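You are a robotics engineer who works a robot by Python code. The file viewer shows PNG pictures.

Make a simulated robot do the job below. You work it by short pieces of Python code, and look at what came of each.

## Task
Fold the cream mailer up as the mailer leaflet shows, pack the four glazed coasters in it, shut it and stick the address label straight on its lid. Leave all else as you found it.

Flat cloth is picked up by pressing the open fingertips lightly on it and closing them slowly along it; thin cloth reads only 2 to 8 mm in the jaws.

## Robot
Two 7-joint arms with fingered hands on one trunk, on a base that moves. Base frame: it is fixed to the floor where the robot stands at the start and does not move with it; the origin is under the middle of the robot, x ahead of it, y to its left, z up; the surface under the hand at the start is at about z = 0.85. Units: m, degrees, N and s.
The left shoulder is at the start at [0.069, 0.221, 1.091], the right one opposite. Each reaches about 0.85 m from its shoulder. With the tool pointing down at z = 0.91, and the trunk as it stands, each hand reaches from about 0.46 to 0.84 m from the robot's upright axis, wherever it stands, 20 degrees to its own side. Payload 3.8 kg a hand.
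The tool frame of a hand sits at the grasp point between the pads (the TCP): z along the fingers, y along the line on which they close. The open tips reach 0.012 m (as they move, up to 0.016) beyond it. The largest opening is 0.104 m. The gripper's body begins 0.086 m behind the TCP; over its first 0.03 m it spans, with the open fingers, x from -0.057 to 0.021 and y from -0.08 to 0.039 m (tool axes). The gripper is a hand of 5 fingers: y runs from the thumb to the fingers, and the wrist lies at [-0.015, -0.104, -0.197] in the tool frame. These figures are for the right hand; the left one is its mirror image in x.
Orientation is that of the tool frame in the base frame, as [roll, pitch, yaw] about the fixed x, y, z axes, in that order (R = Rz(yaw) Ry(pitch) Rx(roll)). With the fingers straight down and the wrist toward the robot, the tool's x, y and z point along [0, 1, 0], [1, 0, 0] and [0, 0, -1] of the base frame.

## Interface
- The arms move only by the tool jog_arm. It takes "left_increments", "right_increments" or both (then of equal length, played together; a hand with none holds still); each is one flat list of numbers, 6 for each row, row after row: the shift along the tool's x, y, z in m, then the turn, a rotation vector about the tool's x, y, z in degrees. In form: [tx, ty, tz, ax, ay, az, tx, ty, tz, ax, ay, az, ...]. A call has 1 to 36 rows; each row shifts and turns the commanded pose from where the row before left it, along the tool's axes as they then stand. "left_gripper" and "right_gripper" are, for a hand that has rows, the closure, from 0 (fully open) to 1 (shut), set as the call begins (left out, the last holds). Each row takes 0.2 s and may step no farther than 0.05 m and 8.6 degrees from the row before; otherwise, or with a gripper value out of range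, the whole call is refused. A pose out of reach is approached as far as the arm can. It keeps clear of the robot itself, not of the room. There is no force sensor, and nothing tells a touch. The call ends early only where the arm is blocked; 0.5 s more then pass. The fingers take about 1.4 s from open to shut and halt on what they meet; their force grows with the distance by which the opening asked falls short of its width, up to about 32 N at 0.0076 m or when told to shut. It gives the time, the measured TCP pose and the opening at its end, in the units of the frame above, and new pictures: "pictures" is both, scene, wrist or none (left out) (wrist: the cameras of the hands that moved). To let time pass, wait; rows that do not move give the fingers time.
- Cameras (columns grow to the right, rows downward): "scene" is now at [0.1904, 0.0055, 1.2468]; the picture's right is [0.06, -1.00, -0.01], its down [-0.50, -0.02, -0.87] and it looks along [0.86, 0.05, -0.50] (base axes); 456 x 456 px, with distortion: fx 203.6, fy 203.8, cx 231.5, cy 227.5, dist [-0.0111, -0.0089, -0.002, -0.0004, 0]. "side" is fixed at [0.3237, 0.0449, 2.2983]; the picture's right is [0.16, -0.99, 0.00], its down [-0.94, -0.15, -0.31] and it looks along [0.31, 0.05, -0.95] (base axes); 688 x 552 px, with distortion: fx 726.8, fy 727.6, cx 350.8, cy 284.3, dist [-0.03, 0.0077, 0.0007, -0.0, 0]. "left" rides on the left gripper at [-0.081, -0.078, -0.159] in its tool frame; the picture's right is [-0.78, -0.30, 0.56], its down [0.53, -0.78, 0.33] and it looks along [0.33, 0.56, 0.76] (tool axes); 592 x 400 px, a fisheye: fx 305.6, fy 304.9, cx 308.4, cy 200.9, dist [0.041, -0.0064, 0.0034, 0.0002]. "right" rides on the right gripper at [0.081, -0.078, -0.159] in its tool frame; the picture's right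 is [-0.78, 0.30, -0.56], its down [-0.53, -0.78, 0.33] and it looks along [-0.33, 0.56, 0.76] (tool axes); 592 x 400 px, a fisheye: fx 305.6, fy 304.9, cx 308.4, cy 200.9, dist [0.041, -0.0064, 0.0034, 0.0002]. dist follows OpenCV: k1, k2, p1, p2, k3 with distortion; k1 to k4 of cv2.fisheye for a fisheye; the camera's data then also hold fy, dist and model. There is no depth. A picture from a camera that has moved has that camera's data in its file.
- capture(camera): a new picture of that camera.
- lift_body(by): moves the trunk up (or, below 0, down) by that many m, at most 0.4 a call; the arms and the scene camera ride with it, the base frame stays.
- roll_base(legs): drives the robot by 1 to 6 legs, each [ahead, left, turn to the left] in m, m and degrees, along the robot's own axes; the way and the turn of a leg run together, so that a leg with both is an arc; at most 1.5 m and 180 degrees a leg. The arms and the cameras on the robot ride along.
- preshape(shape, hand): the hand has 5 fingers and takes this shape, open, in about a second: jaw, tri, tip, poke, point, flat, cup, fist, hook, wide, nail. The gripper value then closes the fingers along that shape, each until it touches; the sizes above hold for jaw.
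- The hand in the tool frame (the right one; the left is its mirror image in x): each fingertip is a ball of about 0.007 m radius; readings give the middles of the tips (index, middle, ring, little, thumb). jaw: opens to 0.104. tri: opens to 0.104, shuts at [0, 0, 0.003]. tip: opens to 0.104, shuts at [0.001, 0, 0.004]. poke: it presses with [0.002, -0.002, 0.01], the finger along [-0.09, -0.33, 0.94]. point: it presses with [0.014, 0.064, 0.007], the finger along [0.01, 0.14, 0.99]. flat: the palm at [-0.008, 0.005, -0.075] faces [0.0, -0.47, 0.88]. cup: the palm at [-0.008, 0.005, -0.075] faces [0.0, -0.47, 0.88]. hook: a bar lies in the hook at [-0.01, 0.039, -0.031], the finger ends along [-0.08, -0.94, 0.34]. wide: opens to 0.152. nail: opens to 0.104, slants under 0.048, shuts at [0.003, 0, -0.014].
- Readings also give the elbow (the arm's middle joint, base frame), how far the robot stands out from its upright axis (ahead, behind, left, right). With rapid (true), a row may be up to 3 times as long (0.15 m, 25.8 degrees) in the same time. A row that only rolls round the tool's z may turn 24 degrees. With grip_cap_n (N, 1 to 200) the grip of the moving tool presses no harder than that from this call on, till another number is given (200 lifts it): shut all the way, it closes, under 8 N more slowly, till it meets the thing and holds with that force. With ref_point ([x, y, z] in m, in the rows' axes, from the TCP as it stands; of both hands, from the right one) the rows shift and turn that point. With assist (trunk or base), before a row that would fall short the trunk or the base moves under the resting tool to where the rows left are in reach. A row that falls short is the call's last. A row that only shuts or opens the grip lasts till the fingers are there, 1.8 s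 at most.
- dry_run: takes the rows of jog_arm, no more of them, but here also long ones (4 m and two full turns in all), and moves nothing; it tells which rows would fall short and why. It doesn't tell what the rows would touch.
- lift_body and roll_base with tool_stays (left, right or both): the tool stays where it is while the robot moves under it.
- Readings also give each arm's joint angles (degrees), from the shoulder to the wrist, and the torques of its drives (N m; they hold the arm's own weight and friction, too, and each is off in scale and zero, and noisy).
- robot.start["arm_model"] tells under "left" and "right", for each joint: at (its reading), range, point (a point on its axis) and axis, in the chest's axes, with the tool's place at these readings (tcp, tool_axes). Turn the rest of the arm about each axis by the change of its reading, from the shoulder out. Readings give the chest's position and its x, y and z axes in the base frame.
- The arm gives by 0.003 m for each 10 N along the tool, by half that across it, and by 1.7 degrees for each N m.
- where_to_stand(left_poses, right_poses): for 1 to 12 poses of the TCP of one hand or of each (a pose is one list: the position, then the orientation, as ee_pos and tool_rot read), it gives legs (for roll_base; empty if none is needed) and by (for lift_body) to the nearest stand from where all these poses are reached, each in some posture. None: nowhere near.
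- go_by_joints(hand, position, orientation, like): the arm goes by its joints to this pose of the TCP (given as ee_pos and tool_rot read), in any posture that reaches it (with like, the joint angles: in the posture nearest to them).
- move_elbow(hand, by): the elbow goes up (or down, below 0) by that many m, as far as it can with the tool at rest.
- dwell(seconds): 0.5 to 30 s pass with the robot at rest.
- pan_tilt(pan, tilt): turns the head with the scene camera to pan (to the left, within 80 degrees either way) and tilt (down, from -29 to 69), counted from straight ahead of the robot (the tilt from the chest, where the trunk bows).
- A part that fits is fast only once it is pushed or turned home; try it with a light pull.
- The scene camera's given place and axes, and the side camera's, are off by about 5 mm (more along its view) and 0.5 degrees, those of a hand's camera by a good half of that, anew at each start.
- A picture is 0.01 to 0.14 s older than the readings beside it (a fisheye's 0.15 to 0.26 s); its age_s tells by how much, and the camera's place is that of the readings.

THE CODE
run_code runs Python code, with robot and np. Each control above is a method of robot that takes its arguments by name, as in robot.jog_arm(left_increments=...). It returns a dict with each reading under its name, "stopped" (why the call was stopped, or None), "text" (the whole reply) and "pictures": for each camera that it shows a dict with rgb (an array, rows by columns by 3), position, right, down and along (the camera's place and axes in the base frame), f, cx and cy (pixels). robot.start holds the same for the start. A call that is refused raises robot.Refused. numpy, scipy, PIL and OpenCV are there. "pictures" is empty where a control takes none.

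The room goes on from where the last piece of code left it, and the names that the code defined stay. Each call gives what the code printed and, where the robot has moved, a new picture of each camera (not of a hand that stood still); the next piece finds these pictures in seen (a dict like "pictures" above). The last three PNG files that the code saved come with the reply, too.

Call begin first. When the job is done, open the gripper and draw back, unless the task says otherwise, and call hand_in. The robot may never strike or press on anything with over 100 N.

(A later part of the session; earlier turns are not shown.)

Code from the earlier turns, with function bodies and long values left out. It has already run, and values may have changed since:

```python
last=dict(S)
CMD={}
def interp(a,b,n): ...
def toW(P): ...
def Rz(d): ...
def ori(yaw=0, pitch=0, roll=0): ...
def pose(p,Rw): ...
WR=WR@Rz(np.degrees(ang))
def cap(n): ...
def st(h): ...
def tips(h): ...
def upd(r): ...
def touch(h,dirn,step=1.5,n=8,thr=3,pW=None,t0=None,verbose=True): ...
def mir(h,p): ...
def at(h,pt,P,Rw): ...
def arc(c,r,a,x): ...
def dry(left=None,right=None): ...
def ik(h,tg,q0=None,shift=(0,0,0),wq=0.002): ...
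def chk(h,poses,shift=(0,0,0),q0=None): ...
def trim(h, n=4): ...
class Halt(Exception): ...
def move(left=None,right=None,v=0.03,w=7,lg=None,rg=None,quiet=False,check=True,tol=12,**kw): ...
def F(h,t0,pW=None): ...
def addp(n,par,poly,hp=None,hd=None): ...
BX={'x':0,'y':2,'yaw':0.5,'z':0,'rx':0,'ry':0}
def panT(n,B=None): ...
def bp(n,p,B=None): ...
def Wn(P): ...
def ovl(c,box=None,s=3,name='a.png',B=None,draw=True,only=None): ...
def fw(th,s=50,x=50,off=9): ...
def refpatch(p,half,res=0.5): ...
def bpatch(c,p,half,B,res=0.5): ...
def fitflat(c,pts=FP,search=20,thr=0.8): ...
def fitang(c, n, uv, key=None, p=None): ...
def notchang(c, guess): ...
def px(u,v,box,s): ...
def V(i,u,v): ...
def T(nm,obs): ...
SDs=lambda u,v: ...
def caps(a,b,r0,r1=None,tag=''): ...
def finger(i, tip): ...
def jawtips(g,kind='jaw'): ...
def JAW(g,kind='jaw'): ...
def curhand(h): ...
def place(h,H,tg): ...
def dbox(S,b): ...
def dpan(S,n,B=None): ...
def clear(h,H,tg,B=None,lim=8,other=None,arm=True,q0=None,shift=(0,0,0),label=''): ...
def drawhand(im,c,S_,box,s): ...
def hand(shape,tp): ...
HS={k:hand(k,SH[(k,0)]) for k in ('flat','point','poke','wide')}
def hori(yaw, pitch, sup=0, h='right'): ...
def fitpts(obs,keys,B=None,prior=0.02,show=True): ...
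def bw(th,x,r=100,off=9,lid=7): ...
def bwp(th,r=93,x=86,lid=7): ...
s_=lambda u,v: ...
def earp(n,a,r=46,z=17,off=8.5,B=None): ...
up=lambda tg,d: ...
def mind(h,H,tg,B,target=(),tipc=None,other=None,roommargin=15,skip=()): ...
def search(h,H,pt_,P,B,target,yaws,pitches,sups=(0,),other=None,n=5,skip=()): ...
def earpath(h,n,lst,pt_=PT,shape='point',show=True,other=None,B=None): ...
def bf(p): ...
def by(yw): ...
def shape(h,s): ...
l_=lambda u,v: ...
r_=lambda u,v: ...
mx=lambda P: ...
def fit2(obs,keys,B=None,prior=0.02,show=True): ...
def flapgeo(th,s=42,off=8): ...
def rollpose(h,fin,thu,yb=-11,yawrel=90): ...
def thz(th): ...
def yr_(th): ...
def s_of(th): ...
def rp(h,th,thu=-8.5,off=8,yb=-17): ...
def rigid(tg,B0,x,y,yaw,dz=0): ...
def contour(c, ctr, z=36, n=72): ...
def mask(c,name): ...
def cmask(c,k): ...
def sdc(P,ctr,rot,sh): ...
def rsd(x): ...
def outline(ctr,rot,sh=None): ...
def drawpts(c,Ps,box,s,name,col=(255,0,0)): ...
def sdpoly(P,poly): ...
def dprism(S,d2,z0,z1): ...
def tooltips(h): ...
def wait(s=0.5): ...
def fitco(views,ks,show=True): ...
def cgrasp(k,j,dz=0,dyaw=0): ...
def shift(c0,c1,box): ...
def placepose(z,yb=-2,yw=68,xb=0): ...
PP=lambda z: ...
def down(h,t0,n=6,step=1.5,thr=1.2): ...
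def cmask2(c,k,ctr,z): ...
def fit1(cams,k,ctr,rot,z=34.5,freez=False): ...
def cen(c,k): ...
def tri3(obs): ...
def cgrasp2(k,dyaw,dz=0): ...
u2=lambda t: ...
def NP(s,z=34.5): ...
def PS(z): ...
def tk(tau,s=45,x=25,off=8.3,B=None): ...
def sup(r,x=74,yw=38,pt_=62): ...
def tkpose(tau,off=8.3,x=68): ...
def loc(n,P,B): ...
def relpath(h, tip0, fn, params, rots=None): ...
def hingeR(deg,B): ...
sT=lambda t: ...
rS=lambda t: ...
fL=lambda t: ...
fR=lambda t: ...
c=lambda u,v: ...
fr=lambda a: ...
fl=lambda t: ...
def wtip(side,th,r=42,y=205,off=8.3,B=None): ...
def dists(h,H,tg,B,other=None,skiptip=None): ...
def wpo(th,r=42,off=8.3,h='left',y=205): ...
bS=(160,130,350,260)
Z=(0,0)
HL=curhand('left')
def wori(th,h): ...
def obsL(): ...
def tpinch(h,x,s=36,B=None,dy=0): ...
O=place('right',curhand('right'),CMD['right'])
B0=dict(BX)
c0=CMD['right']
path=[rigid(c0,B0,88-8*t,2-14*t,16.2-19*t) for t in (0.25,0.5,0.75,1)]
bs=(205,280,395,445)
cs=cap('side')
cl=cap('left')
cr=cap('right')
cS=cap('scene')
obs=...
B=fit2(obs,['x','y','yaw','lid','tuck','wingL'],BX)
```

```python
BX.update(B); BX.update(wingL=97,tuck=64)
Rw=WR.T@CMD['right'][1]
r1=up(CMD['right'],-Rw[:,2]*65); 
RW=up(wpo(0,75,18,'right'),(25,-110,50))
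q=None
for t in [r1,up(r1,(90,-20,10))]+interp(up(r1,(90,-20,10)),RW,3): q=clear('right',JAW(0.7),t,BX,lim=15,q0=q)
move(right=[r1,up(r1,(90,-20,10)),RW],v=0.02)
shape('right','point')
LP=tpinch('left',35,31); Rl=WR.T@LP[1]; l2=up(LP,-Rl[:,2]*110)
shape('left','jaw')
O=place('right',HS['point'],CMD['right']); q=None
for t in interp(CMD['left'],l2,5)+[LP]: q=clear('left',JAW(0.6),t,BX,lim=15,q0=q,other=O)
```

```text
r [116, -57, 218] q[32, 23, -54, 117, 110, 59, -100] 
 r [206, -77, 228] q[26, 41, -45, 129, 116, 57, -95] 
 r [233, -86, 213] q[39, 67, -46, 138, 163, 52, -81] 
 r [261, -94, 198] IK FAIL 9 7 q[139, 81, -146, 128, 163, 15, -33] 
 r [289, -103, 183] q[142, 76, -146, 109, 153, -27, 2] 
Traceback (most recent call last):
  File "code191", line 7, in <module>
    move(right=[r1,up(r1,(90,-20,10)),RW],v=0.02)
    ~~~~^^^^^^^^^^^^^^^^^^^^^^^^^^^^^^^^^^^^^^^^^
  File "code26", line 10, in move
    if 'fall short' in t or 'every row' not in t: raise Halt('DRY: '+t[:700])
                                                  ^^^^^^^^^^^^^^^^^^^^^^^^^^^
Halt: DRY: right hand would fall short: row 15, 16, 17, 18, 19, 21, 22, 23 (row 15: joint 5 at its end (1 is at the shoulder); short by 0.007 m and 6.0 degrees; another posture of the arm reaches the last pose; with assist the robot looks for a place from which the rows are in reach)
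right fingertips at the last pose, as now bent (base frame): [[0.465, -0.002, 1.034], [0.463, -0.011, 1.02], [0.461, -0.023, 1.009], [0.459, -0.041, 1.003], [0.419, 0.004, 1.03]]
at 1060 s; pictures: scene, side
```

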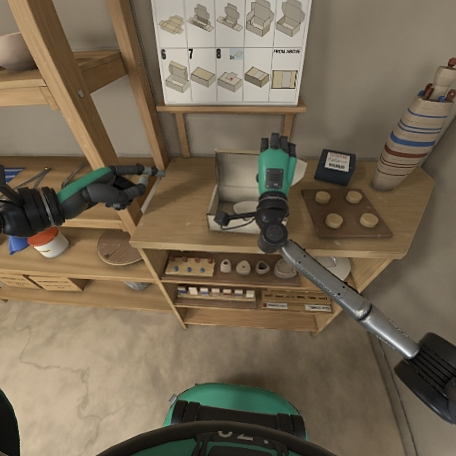

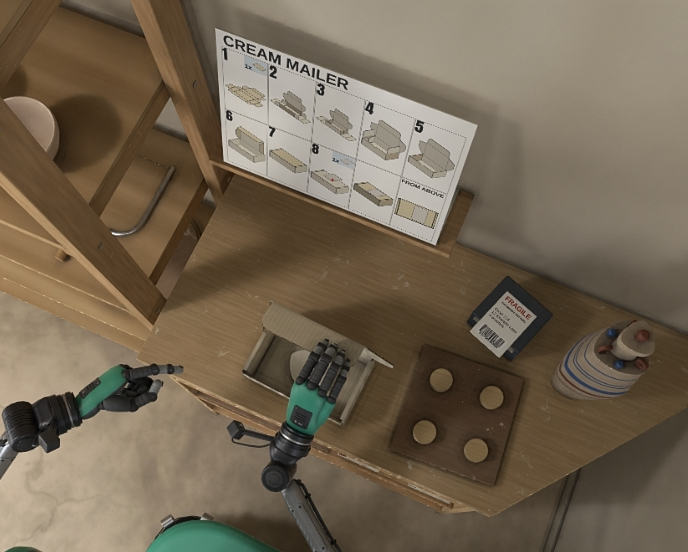

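```python
r2=pose((200,-75,225),ori(45,64)); r3=pose((250,-75,205),ori(52,55))
path=[r1,r2,r3,RW]
q=None; prev=CMD['right']
for p in path:
    for t in interp(prev,p,3): q=clear('right',JAW(0.7),t,BX,lim=15,q0=q)
    prev=p
move(right=path,v=0.02)
shape('right','point')
LP=tpinch('left',35,31); Rl=WR.T@LP[1]; l2=up(LP,-Rl[:,2]*110)
shape('left','jaw')
O=place('right',HS['point'],CMD['right']); q=None
for t in interp(CMD['left'],l2,5)+[LP]: q=clear('left',JAW(0.6),t,BX,lim=15,q0=q,other=O)
```

```text
r [116, -15, 208] q[36, 21, -53, 108, 110, 55, -95] tuck/i 8
 r [116, -36, 213] q[34, 22, -53, 112, 110, 57, -98] 
 r [116, -57, 218] q[32, 23, -54, 117, 110, 59, -100] 
 r [144, -63, 220] q[32, 41, -48, 126, 126, 43, -94] 
 r [172, -69, 223] q[31, 55, -40, 126, 132, 22, -80] 
 r [200, -75, 225] q[24, 57, -23, 120, 140, -7, -78] 
 r [217, -75, 218] q[24, 60, -22, 118, 142, -13, -77] 
 r [233, -75, 212] q[25, 63, -21, 115, 143, -18, -75] 
 r [250, -75, 205] q[26, 65, -21, 112, 144, -24, -74] 
 r [263, -84, 198] q[38, 76, -35, 114, 140, -19, -41] 
 r [276, -94, 190] q[48, 79, -44, 113, 126, -26, -2] 
 r [289, -103, 183] q[53, 79, -48, 109, 122, -38, 24] 
right at [ 290.7 -103.   180.2] dev [ 1.5  0.3 -2.6] [-0.   0.1 -0.2] w 0.0323 q [45.9, 78.3, -40.0, 109.3, 120.0, -38.8, 24.6]
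 l [-57, -171, 208] IK FAIL 9 3 q[-1, 39, 11, 143, 55, -51, 42] 
 l [-15, -151, 216] IK FAIL 20 5 q[8, 29, -6, 143, 25, -51, 43] 
 l [27, -131, 223] IK FAIL 6 0 q[7, 11, -24, 143, -16, -51, 39] 
 l [69, -111, 231] q[8, 3, -35, 135, -44, -44, 42] 
 l [111, -91, 239] q[14, -1, -43, 121, -73, -42, 56] 
 l [114, 14, 205] q[27, -3, -37, 99, -77, -36, 72]
at 1070 s; pictures: scene, right, left, side
```

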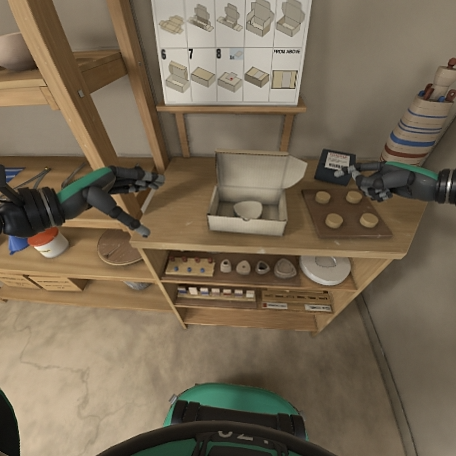

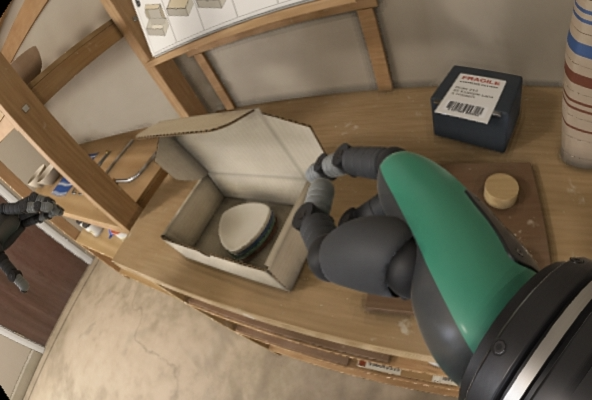

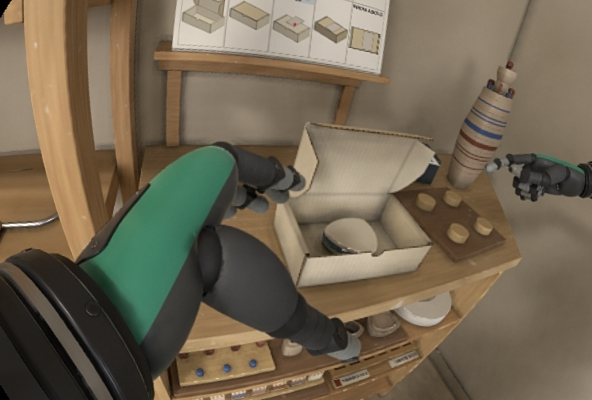

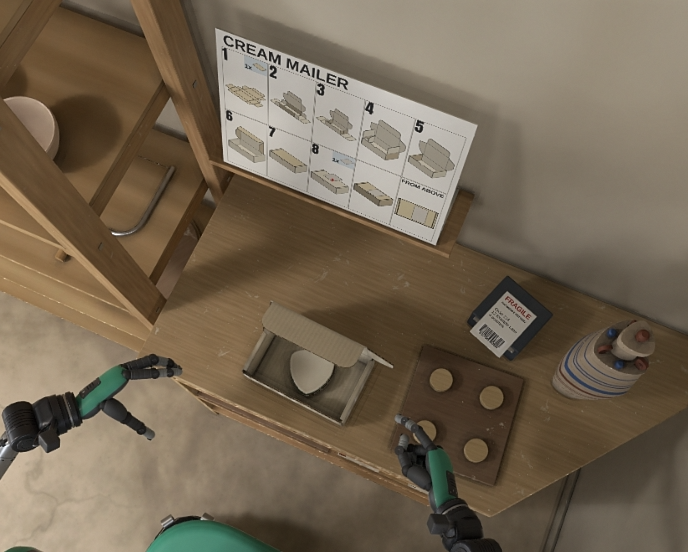

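```python
print(np.round(toW(np.array(last['right_elbow']))))
upd(robot.move_elbow(hand='right',by=-0.12)); print(np.round(toW(np.array(last['right_elbow'])))); st('right')
l0=pose((-70,-100,260),WR.T@CMD['left'][1])
path=[l0,up(l2,(-40,0,30)),l2]; q=None; prev=CMD['left']
for p in path:
    for t in interp(prev,p,4): q=clear('left',JAW(0.6),t,BX,lim=20,q0=q,other=O)
    prev=p
move(left=[CMD['left']]*3,lg=0.6,check=False,grip_cap_n=24)
move(left=path,v=0.02,w=6)
trim('left')
```

```text
[ 589. -500.  269.]
[ 537. -489.  150.]
right at [ 290.7 -103.   180.3] dev [ 1.5  0.3 -2.5] [ 0.1  0.1 -0.5] w 0.0959 q [22.7, 52.1, -1.4, 109.4, 93.3, -62.2, 33.7]
 l [-92, -168, 215] q[-2, 44, 20, 136, 77, -55, 40] 
 l [-85, -146, 230] q[7, 47, 14, 133, 75, -55, 43] 
 l [-77, -123, 245] q[16, 47, 7, 129, 74, -56, 46] 
 l [-70, -100, 260] q[25, 47, 1, 124, 72, -58, 48] 
 l [-35, -98, 262] q[25, 40, -7, 135, 41, -58, 55] 
 l [1, -95, 264] q[26, 31, -20, 140, 7, -61, 56] 
 l [36, -93, 266] q[27, 23, -35, 137, -27, -60, 56] 
 l [71, -91, 269] q[29, 18, -48, 128, -57, -59, 60] 
 l [81, -91, 261] q[29, 16, -50, 127, -60, -59, 61] 
 l [91, -91, 254] q[29, 15, -51, 125, -62, -59, 62] 
 l [101, -91, 246] q[29, 14, -53, 123, -64, -59, 63] 
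 l [111, -91, 239] q[29, 13, -54, 121, -66, -60, 65] 
left at [ -98.7 -190.   202.3] dev [0.5 1.3 2.2] [ 0.1  0.2 -0.1] w 0.0425 q [-9.2, 40.9, 25.9, 139.6, 79.4, -55.5, 35.5]
left at [111.3 -93.7 239.9] dev [ 0.2 -2.8  1.3] [0.  0.1 0.2] w 0.0426 q [32.6, 14.9, -56.7, 121.5, -63.9, -63.6, 65.8]
left trim [-0.4 -0.8 -0.3] [-0.1  0.   0.2]
at 1082 s; pictures: scene, left, side
```

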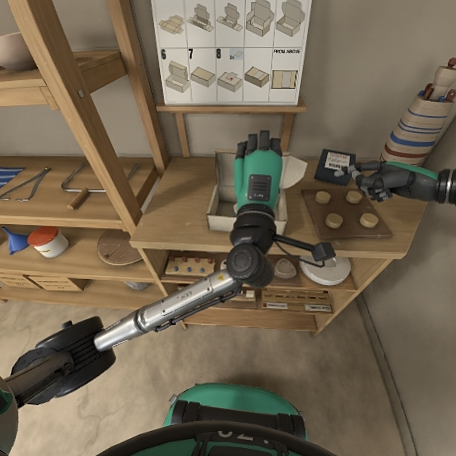

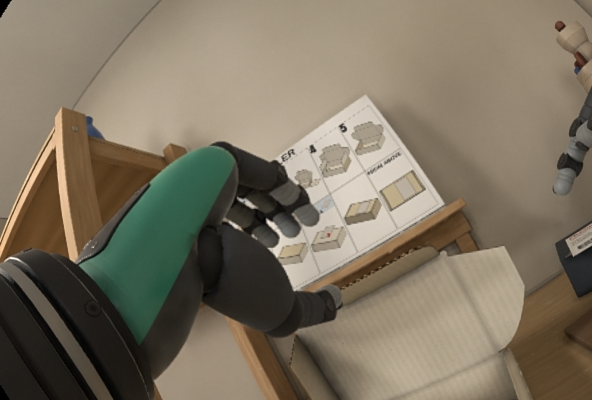

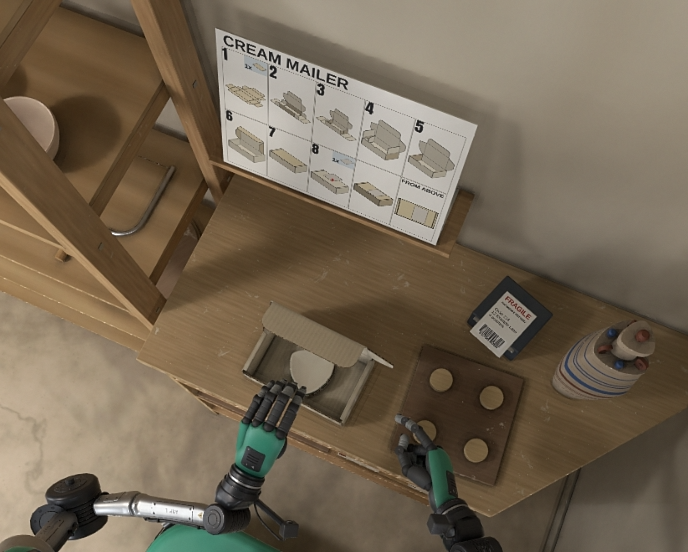

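```python
move(left=LP,v=0.012)
print([np.round(loc('tuck',t,BX),1) for t in tips('left')])
cs=cap('side'); cl=cap('left'); cr=cap('right')
ovl(cs,bs,5,'a.png',BX); ovl(cr,(100,60,400,320),4,'b.png',BX,only=['lid','tuck','wingL','wingR']); ovl(cl,None,2.5,'c.png',BX,only=['lid','tuck','wingL','wingR'])
```

```text
left at [113.7  13.8 206.5] dev [-0.6  0.1  1.7] [-0.1  0.  -0.2] w 0.0426 q [41.0, 11.8, -53.0, 99.2, -64.4, -53.3, 79.9]
[array([ 40.6, 289.1, -29.5]), array([ 23. , 289.6, -29.8]), array([  6.6, 292.3, -30.2]), array([ -8.2, 305.1, -32. ]), array([ 34.4, 290.2,  28. ])]
at 1084 s; pictures: scene, left, side, a.png, b.png, c.png
```

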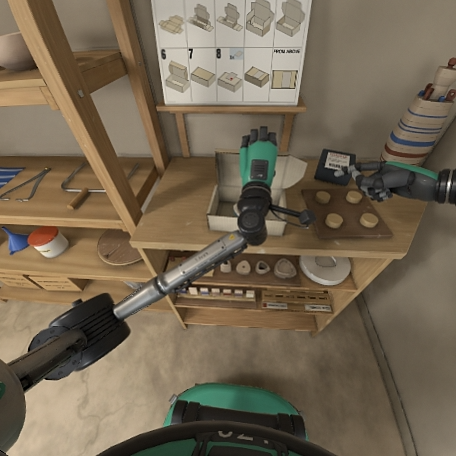

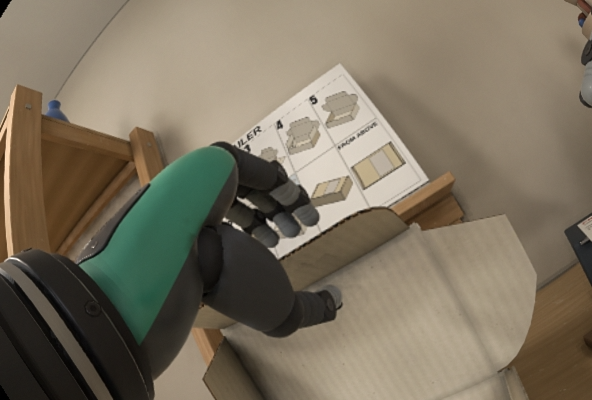

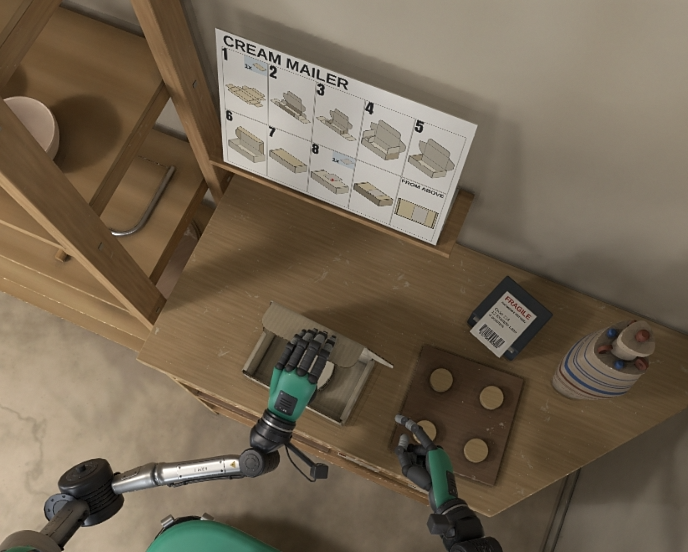

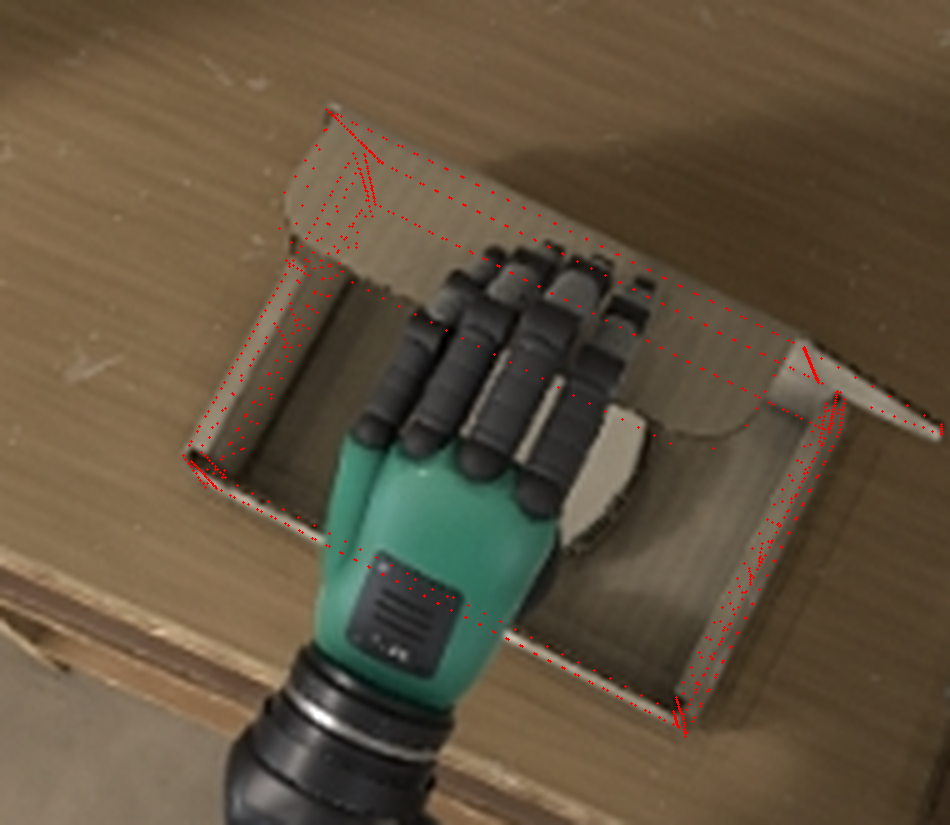

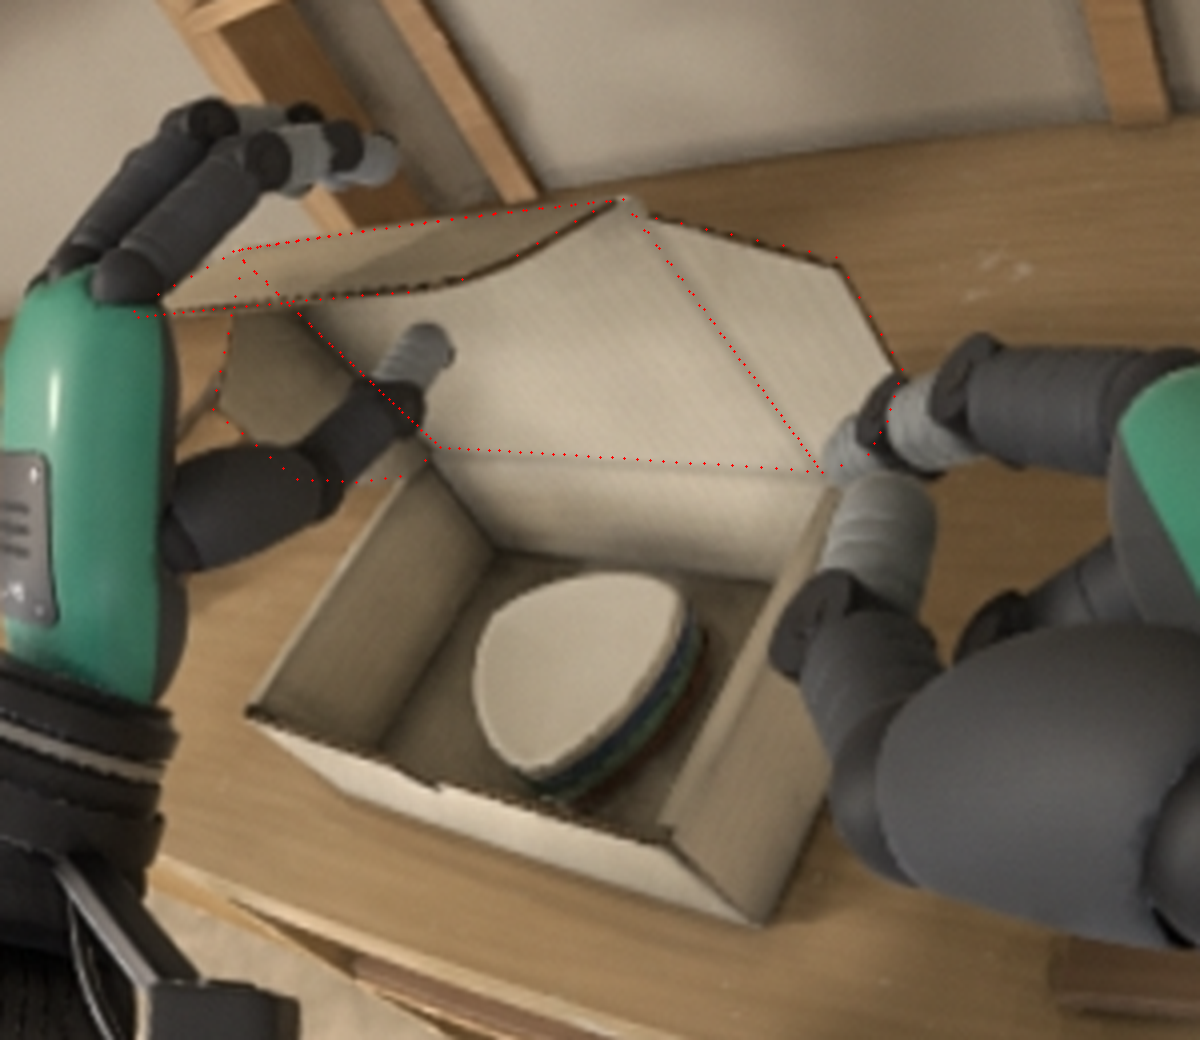

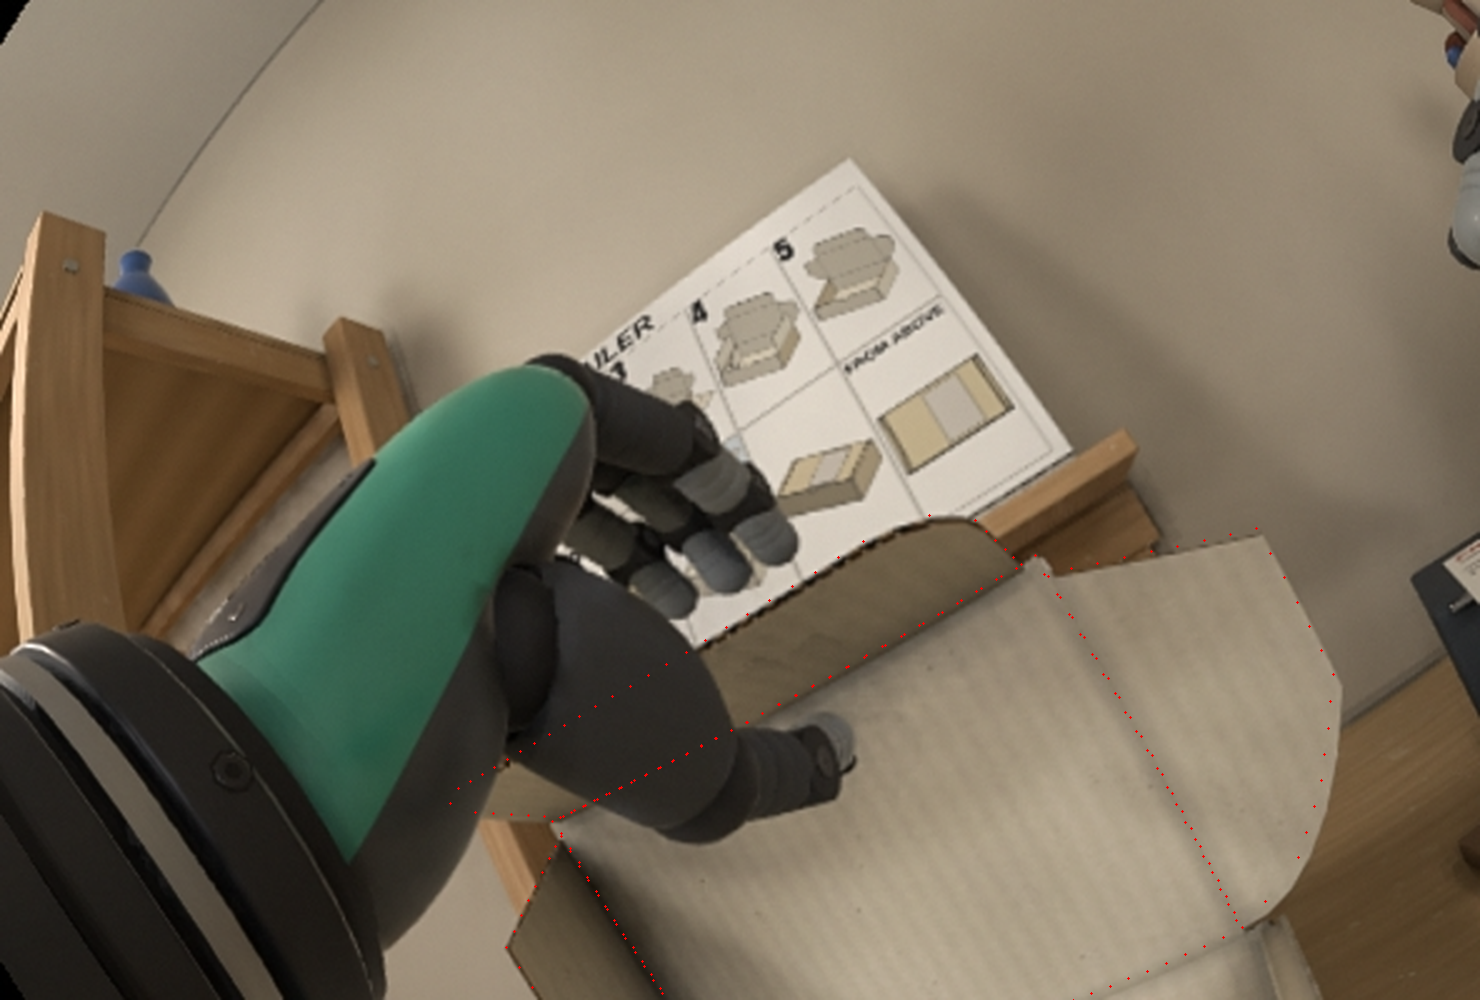

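```python
move(left=[CMD['left']]*3,lg=0.85,grip_cap_n=24,check=False); 
move(left=[CMD['left']]*3,lg=1.0,grip_cap_n=24,check=False); wait(0.8); st('left')
O=place('left',curhand('left'),CMD['left']); HR=curhand('right')
rp=lambda th,r=41,off=8.3: wpo(th,r,off,'right')
a0=up(rp(0,75,18),(0,-60,12))
path=[a0,rp(0,75,18),rp(0,46,18)]
q=None
for t in path: q=clear('right',HR,t,BX,lim=20,other=O,q0=q)
for th,r in [(0,46),(15,45),(30,44),(60,42),(90,42),(115,42),(137,42)]: q=clear('right',HR,rp(th,r),dict(BX,wingR=th),lim=15,other=O,q0=q,label=str(th))
move(right=a0,v=0.015); trim('right')
move(right=path[1:],v=0.012)
move(right=[rp(0,45),rp(10,44),rp(20,43),rp(30,42),rp(45,41)],v=0.003)
BX['wingR']=42
cs=cap('side'); cl=cap('left'); cr=cap('right'); cS=cap('scene')
ovl(cs,bs,5,'a.png',BX); ovl(cl,None,2.5,'c.png',BX,only=['lid','tuck','wingL','wingR'])
```

```text
left at [113.7  13.8 206.7] dev [-0.6  0.1  1.9] [-0.1  0.  -0.5] w 0.0102 q [41.0, 11.8, -53.0, 99.2, -64.4, -53.3, 79.8]
left at [113.8  14.  206. ] dev [-0.5  0.3  1.2] [-0.2  0.3 -0.4] w 0.0 q [41.0, 11.9, -53.0, 99.2, -64.2, -53.2, 79.6]
left at [113.6  14.  206.1] dev [-0.6  0.4  1.3] [-0.3  0.3 -0.4] w 0.0 q [41.0, 11.9, -53.0, 99.3, -64.2, -53.2, 79.5]
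 r [264, -53, 145] q[33, 44, -12, 99, 87, -61, 30] 
 r [264, 7, 133] q[44, 36, -17, 82, 86, -63, 22] wingR/i 20
 r [235, 8, 133] q[45, 34, -19, 83, 83, -61, 26] wingR/t 8
0 r [235, -2, 131] q[43, 35, -19, 86, 83, -61, 27] wingR/i 1
15 r [236, -13, 126] q[39, 36, -17, 89, 84, -59, 22] wingR/i 1
30 r [234, -22, 121] q[36, 36, -16, 91, 86, -57, 18] wingR/i 0
60 r [223, -36, 113] q[32, 35, -14, 93, 89, -56, 8] wingR/i 0
90 r [207, -40, 106] q[31, 32, -14, 91, 92, -56, -2] wingR/i -0
115 r [190, -35, 101] q[31, 30, -14, 92, 91, -53, -10] wingR/i -1
137 r [177, -24, 98] q[32, 27, -15, 90, 90, -50, -17] wingR/i -1
right at [264.1 -52.4 144.3] dev [-0.2  0.9 -0.5] [ 0.1  0.  -0.3] w 0.0959 q [32.6, 44.5, -12.4, 98.5, 87.8, -60.5, 29.6]
right trim [ 1.9  0.3 -0.4] [ 0.1  0.1 -0.3]
right at [234.4   7.2 131.1] dev [-0.9 -0.4 -1.7] [-0.1  0.1  0.2] w 0.0959 q [44.8, 34.8, -20.1, 83.5, 83.5, -60.8, 25.5]
right at [226.6 -27.8 117.7] dev [-1.1  1.1  0.7] [ 0.   0.2 -0.1] w 0.0959 q [34.1, 36.1, -15.4, 92.2, 87.7, -55.6, 13.8]
at 1099 s; pictures: scene, right, left, side, a.png, c.png
```

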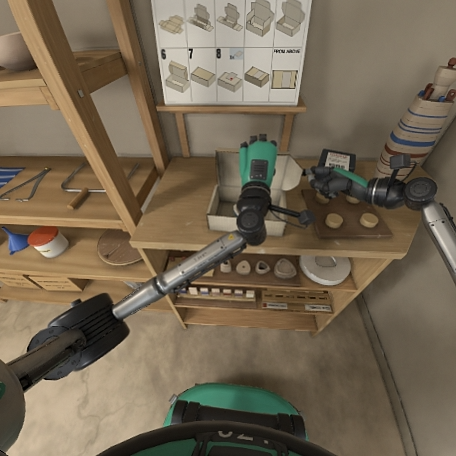

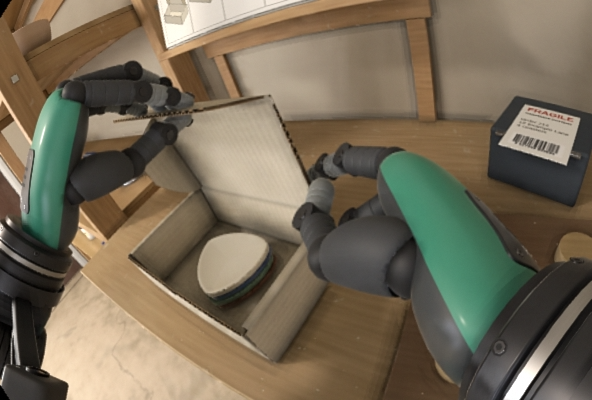

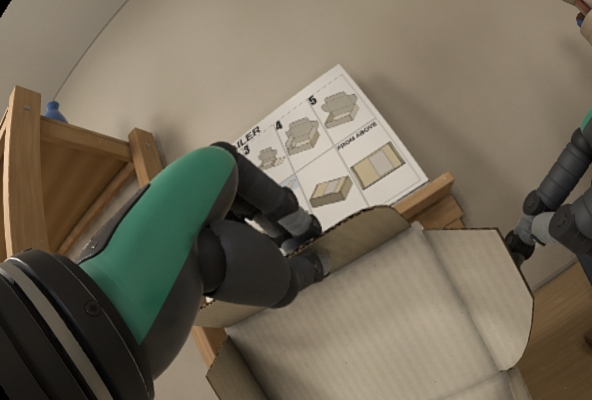

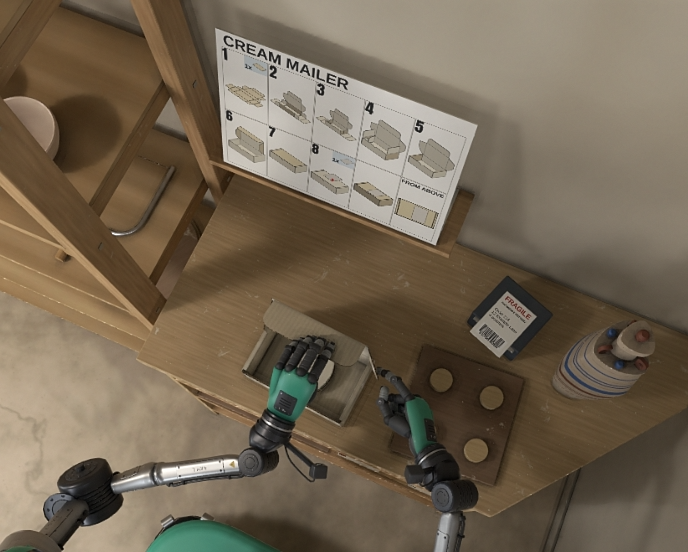

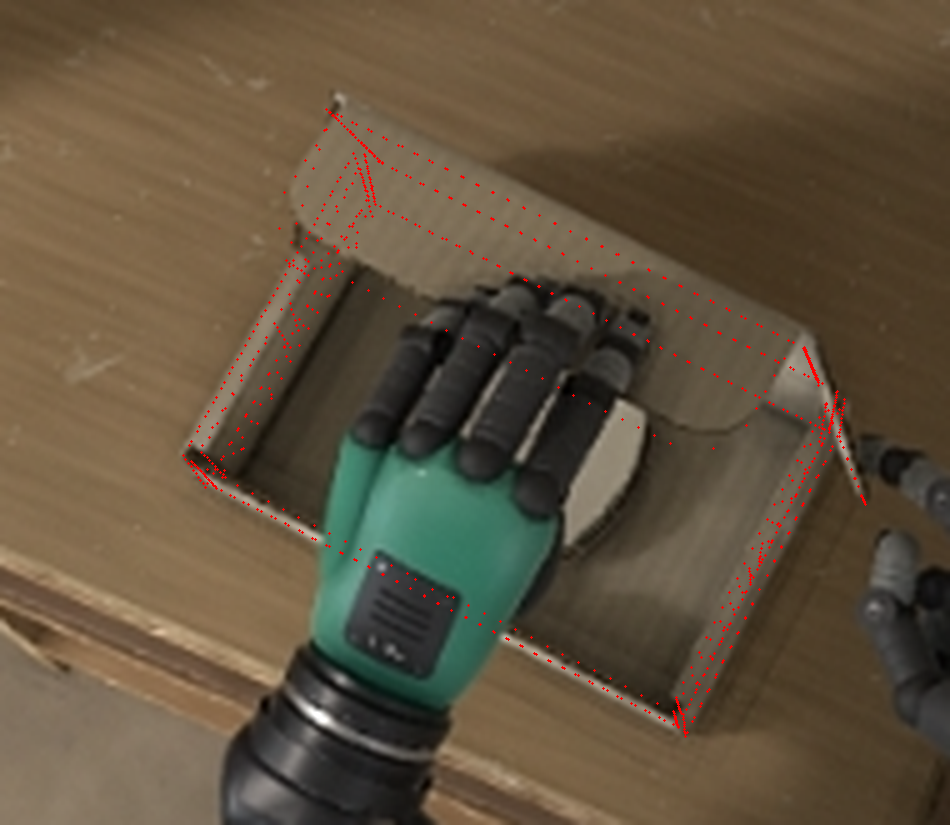

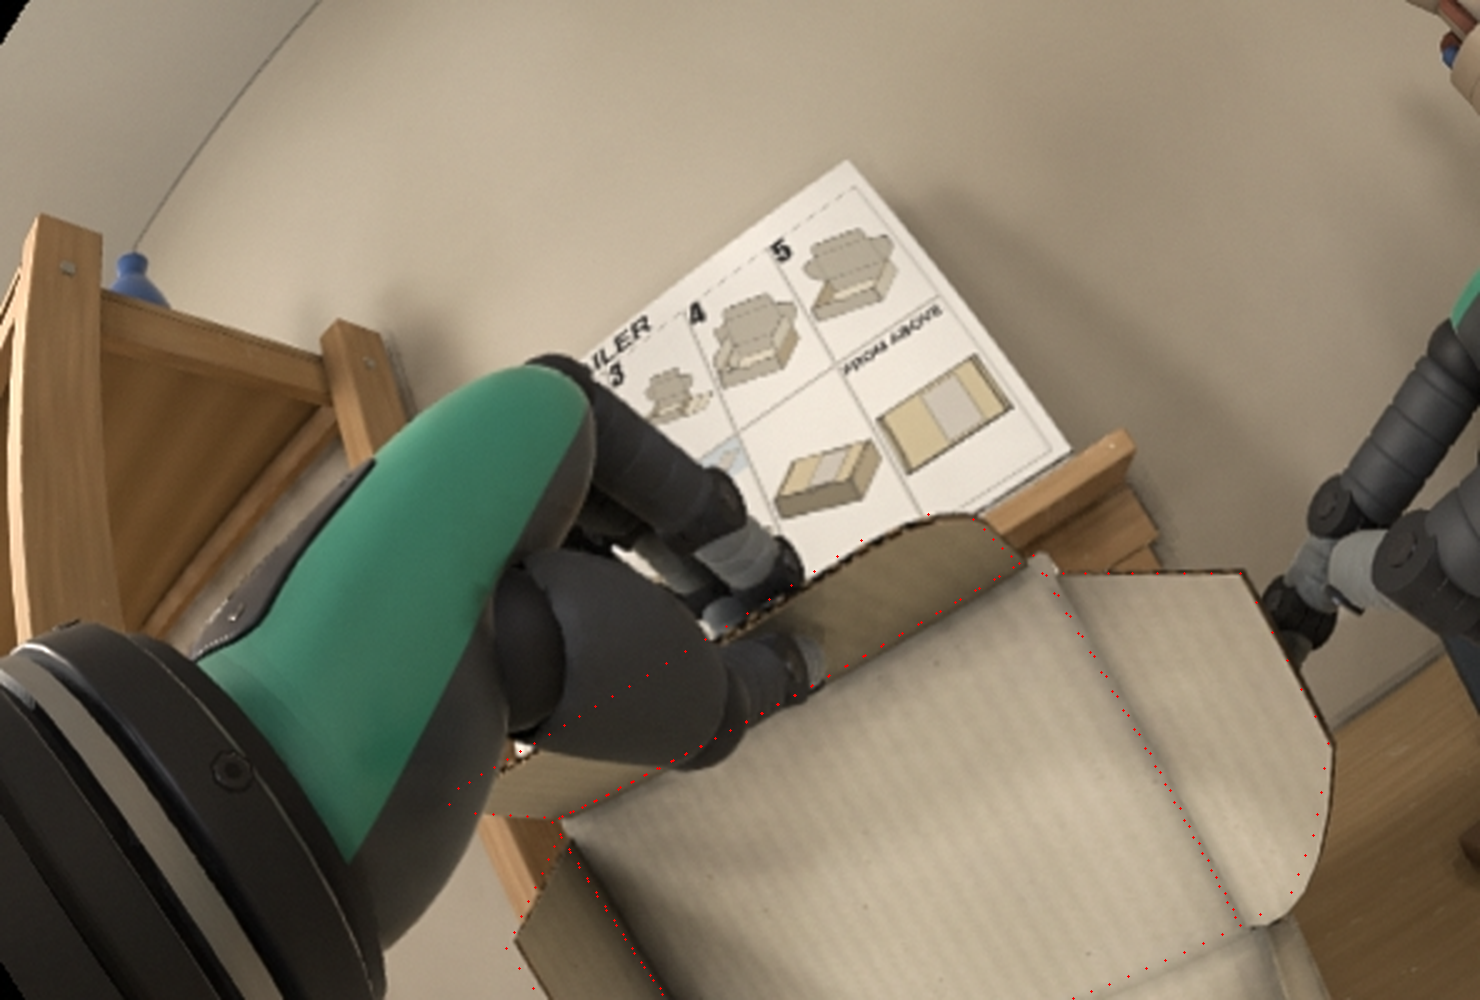

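```python
BX.update(y=-3.5,yaw=-2.3,lid=10)
move(right=[rp(t) for t in (55,65,75,90,100,110,120,128,136)],v=0.003)
BX['wingR']=136
cl=cap('left'); cl136=cl
ovl(cl,None,2.5,'a.png',BX,only=['lid','tuck','wingL','wingR'])
move(right=[rp(t) for t in (120,105,90,75)],v=0.005)
BX['wingR']=92
cs=cap('side'); cl=cap('left'); cr=cap('right'); cS=cap('scene')
ovl(cl,(340,200,560,400),5,'b.png',BX,only=['lid','tuck','wingL','wingR']);  ovl(cr,(120,60,400,380),3.5,'c.png',BX,only=['lid','tuck','wingL','wingR'])
```

```text
right at [176.4 -21.4  99.3] dev [-1.7  0.9  0.7] [-0.1  0.5 -0.2] w 0.0959 q [31.5, 27.5, -15.7, 90.5, 90.0, -49.3, -16.1]
right at [212.6 -36.7 108.7] dev [-2.5  1.  -1.4] [ 0.2  0.  -0.2] w 0.0959 q [31.8, 33.8, -14.2, 92.5, 90.4, -54.9, 3.7]
at 1107 s; pictures: scene, right, side, a.png, b.png, c.png
```

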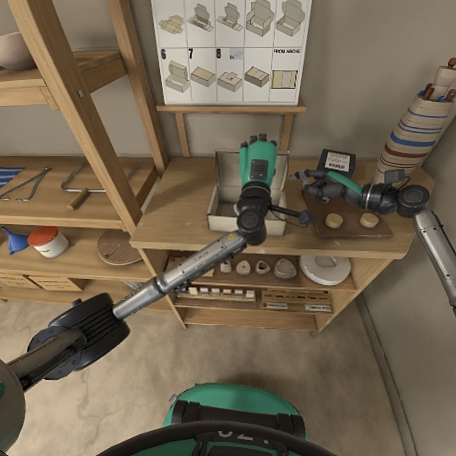

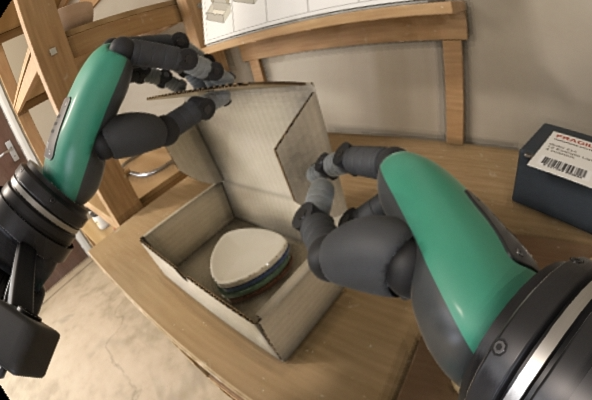

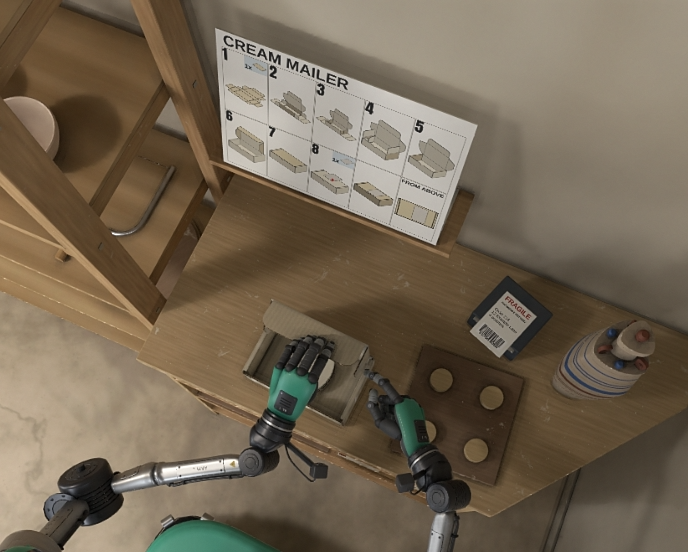

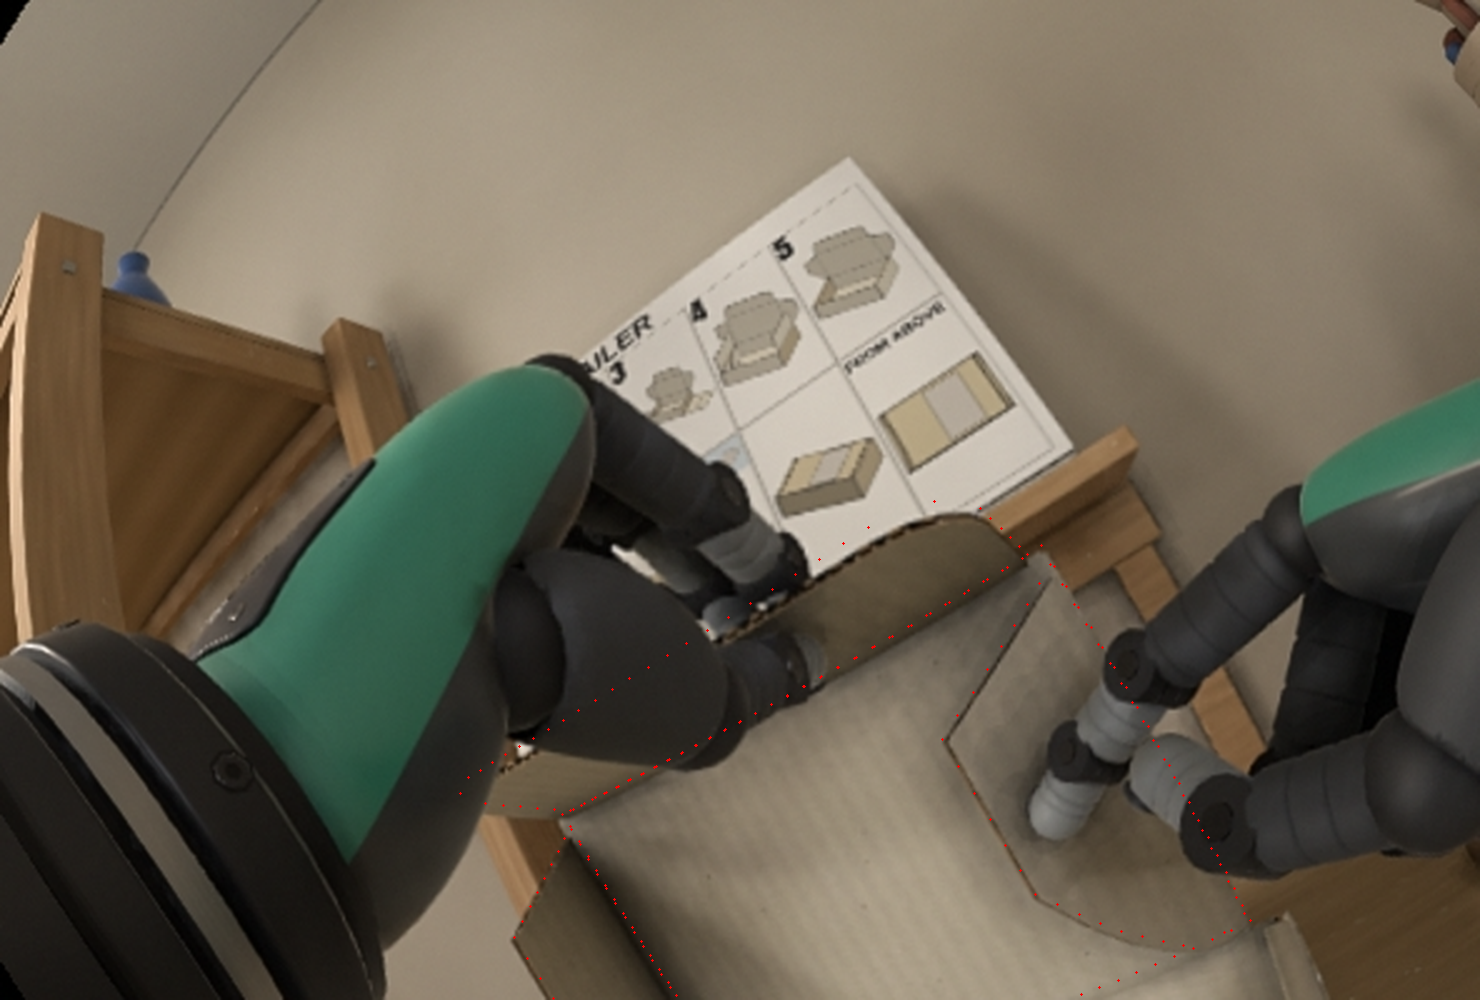

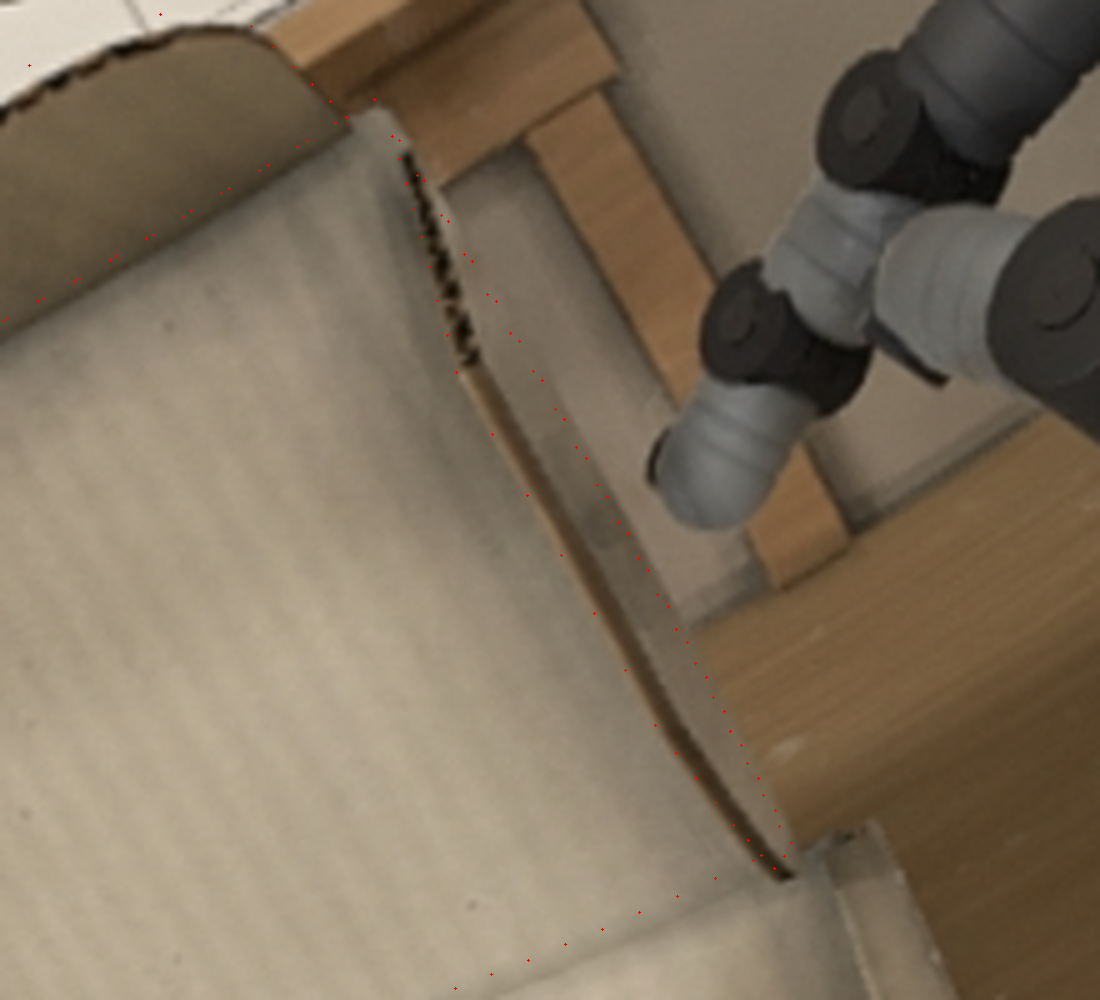

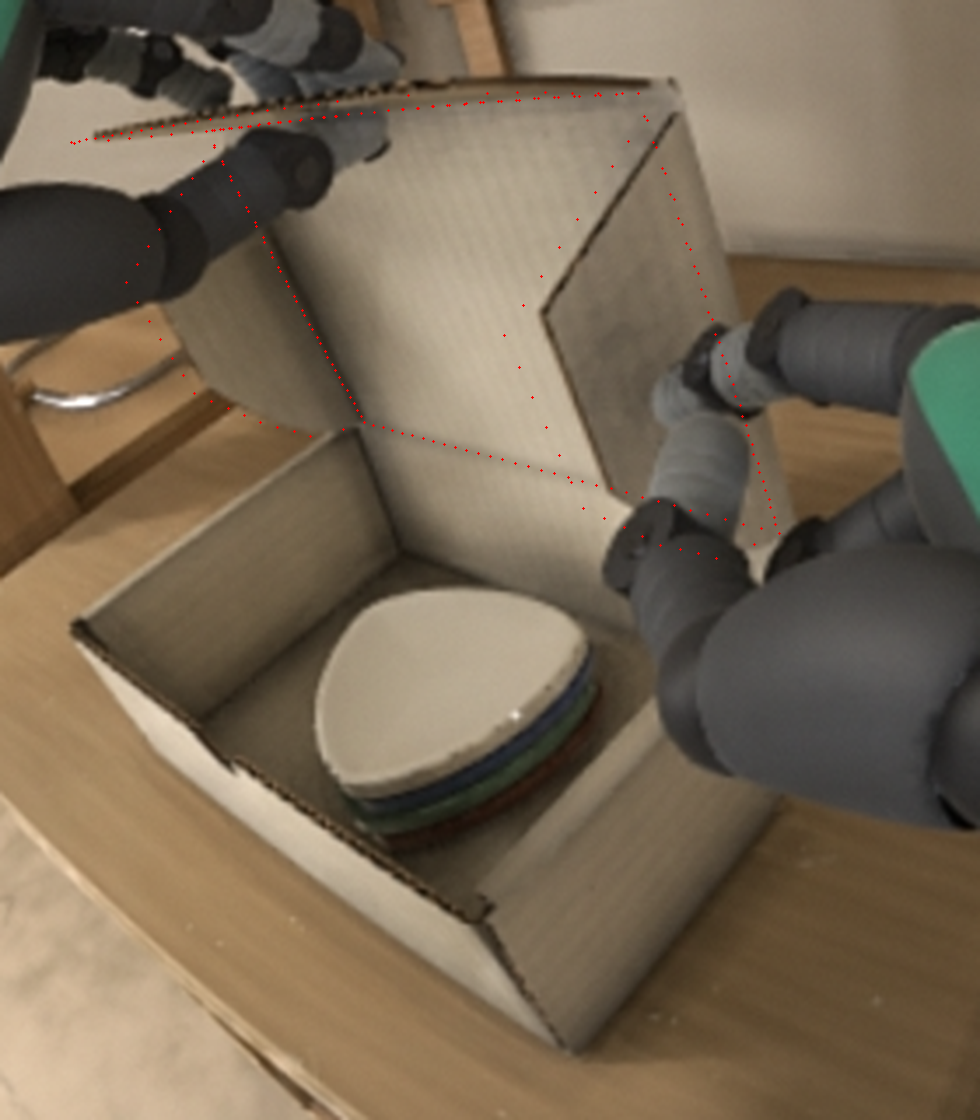

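```python
move(right=[rp(t) for t in (90,105,120,130)],v=0.006); move(right=[rp(138)],v=0.002)
move(right=[rp(t) for t in (120,105,90,75)],v=0.006); wait(0.6)
BX['wingR']=94
cs=cap('side'); cl=cap('left'); cr=cap('right'); cS=cap('scene')
ovl(cl,(340,200,560,400),5,'b.png',BX,only=['lid','tuck','wingL','wingR']);  ovl(cr,(120,60,400,380),3.5,'c.png',BX,only=['lid','tuck','wingL','wingR'])
```

```text
right at [178.  -25.6  98.1] dev [-3.3  0.3 -1.3] [ 0.   0.1 -0.3] w 0.0959 q [31.3, 28.1, -15.4, 91.1, 89.7, -50.1, -14.0]
right at [176.1 -21.6  97.2] dev [-0.9 -0.4 -1.4] [-0.4  0.1 -0.1] w 0.0959 q [31.8, 27.2, -15.7, 90.4, 89.6, -49.6, -16.1]
right at [213.6 -37.5 110. ] dev [-1.4  0.2 -0.1] [0.1 0.1 0. ] w 0.0 q [31.7, 33.6, -13.9, 92.5, 90.2, -55.3, 3.7]
at 1113 s; pictures: scene, right, side, b.png, c.png
```

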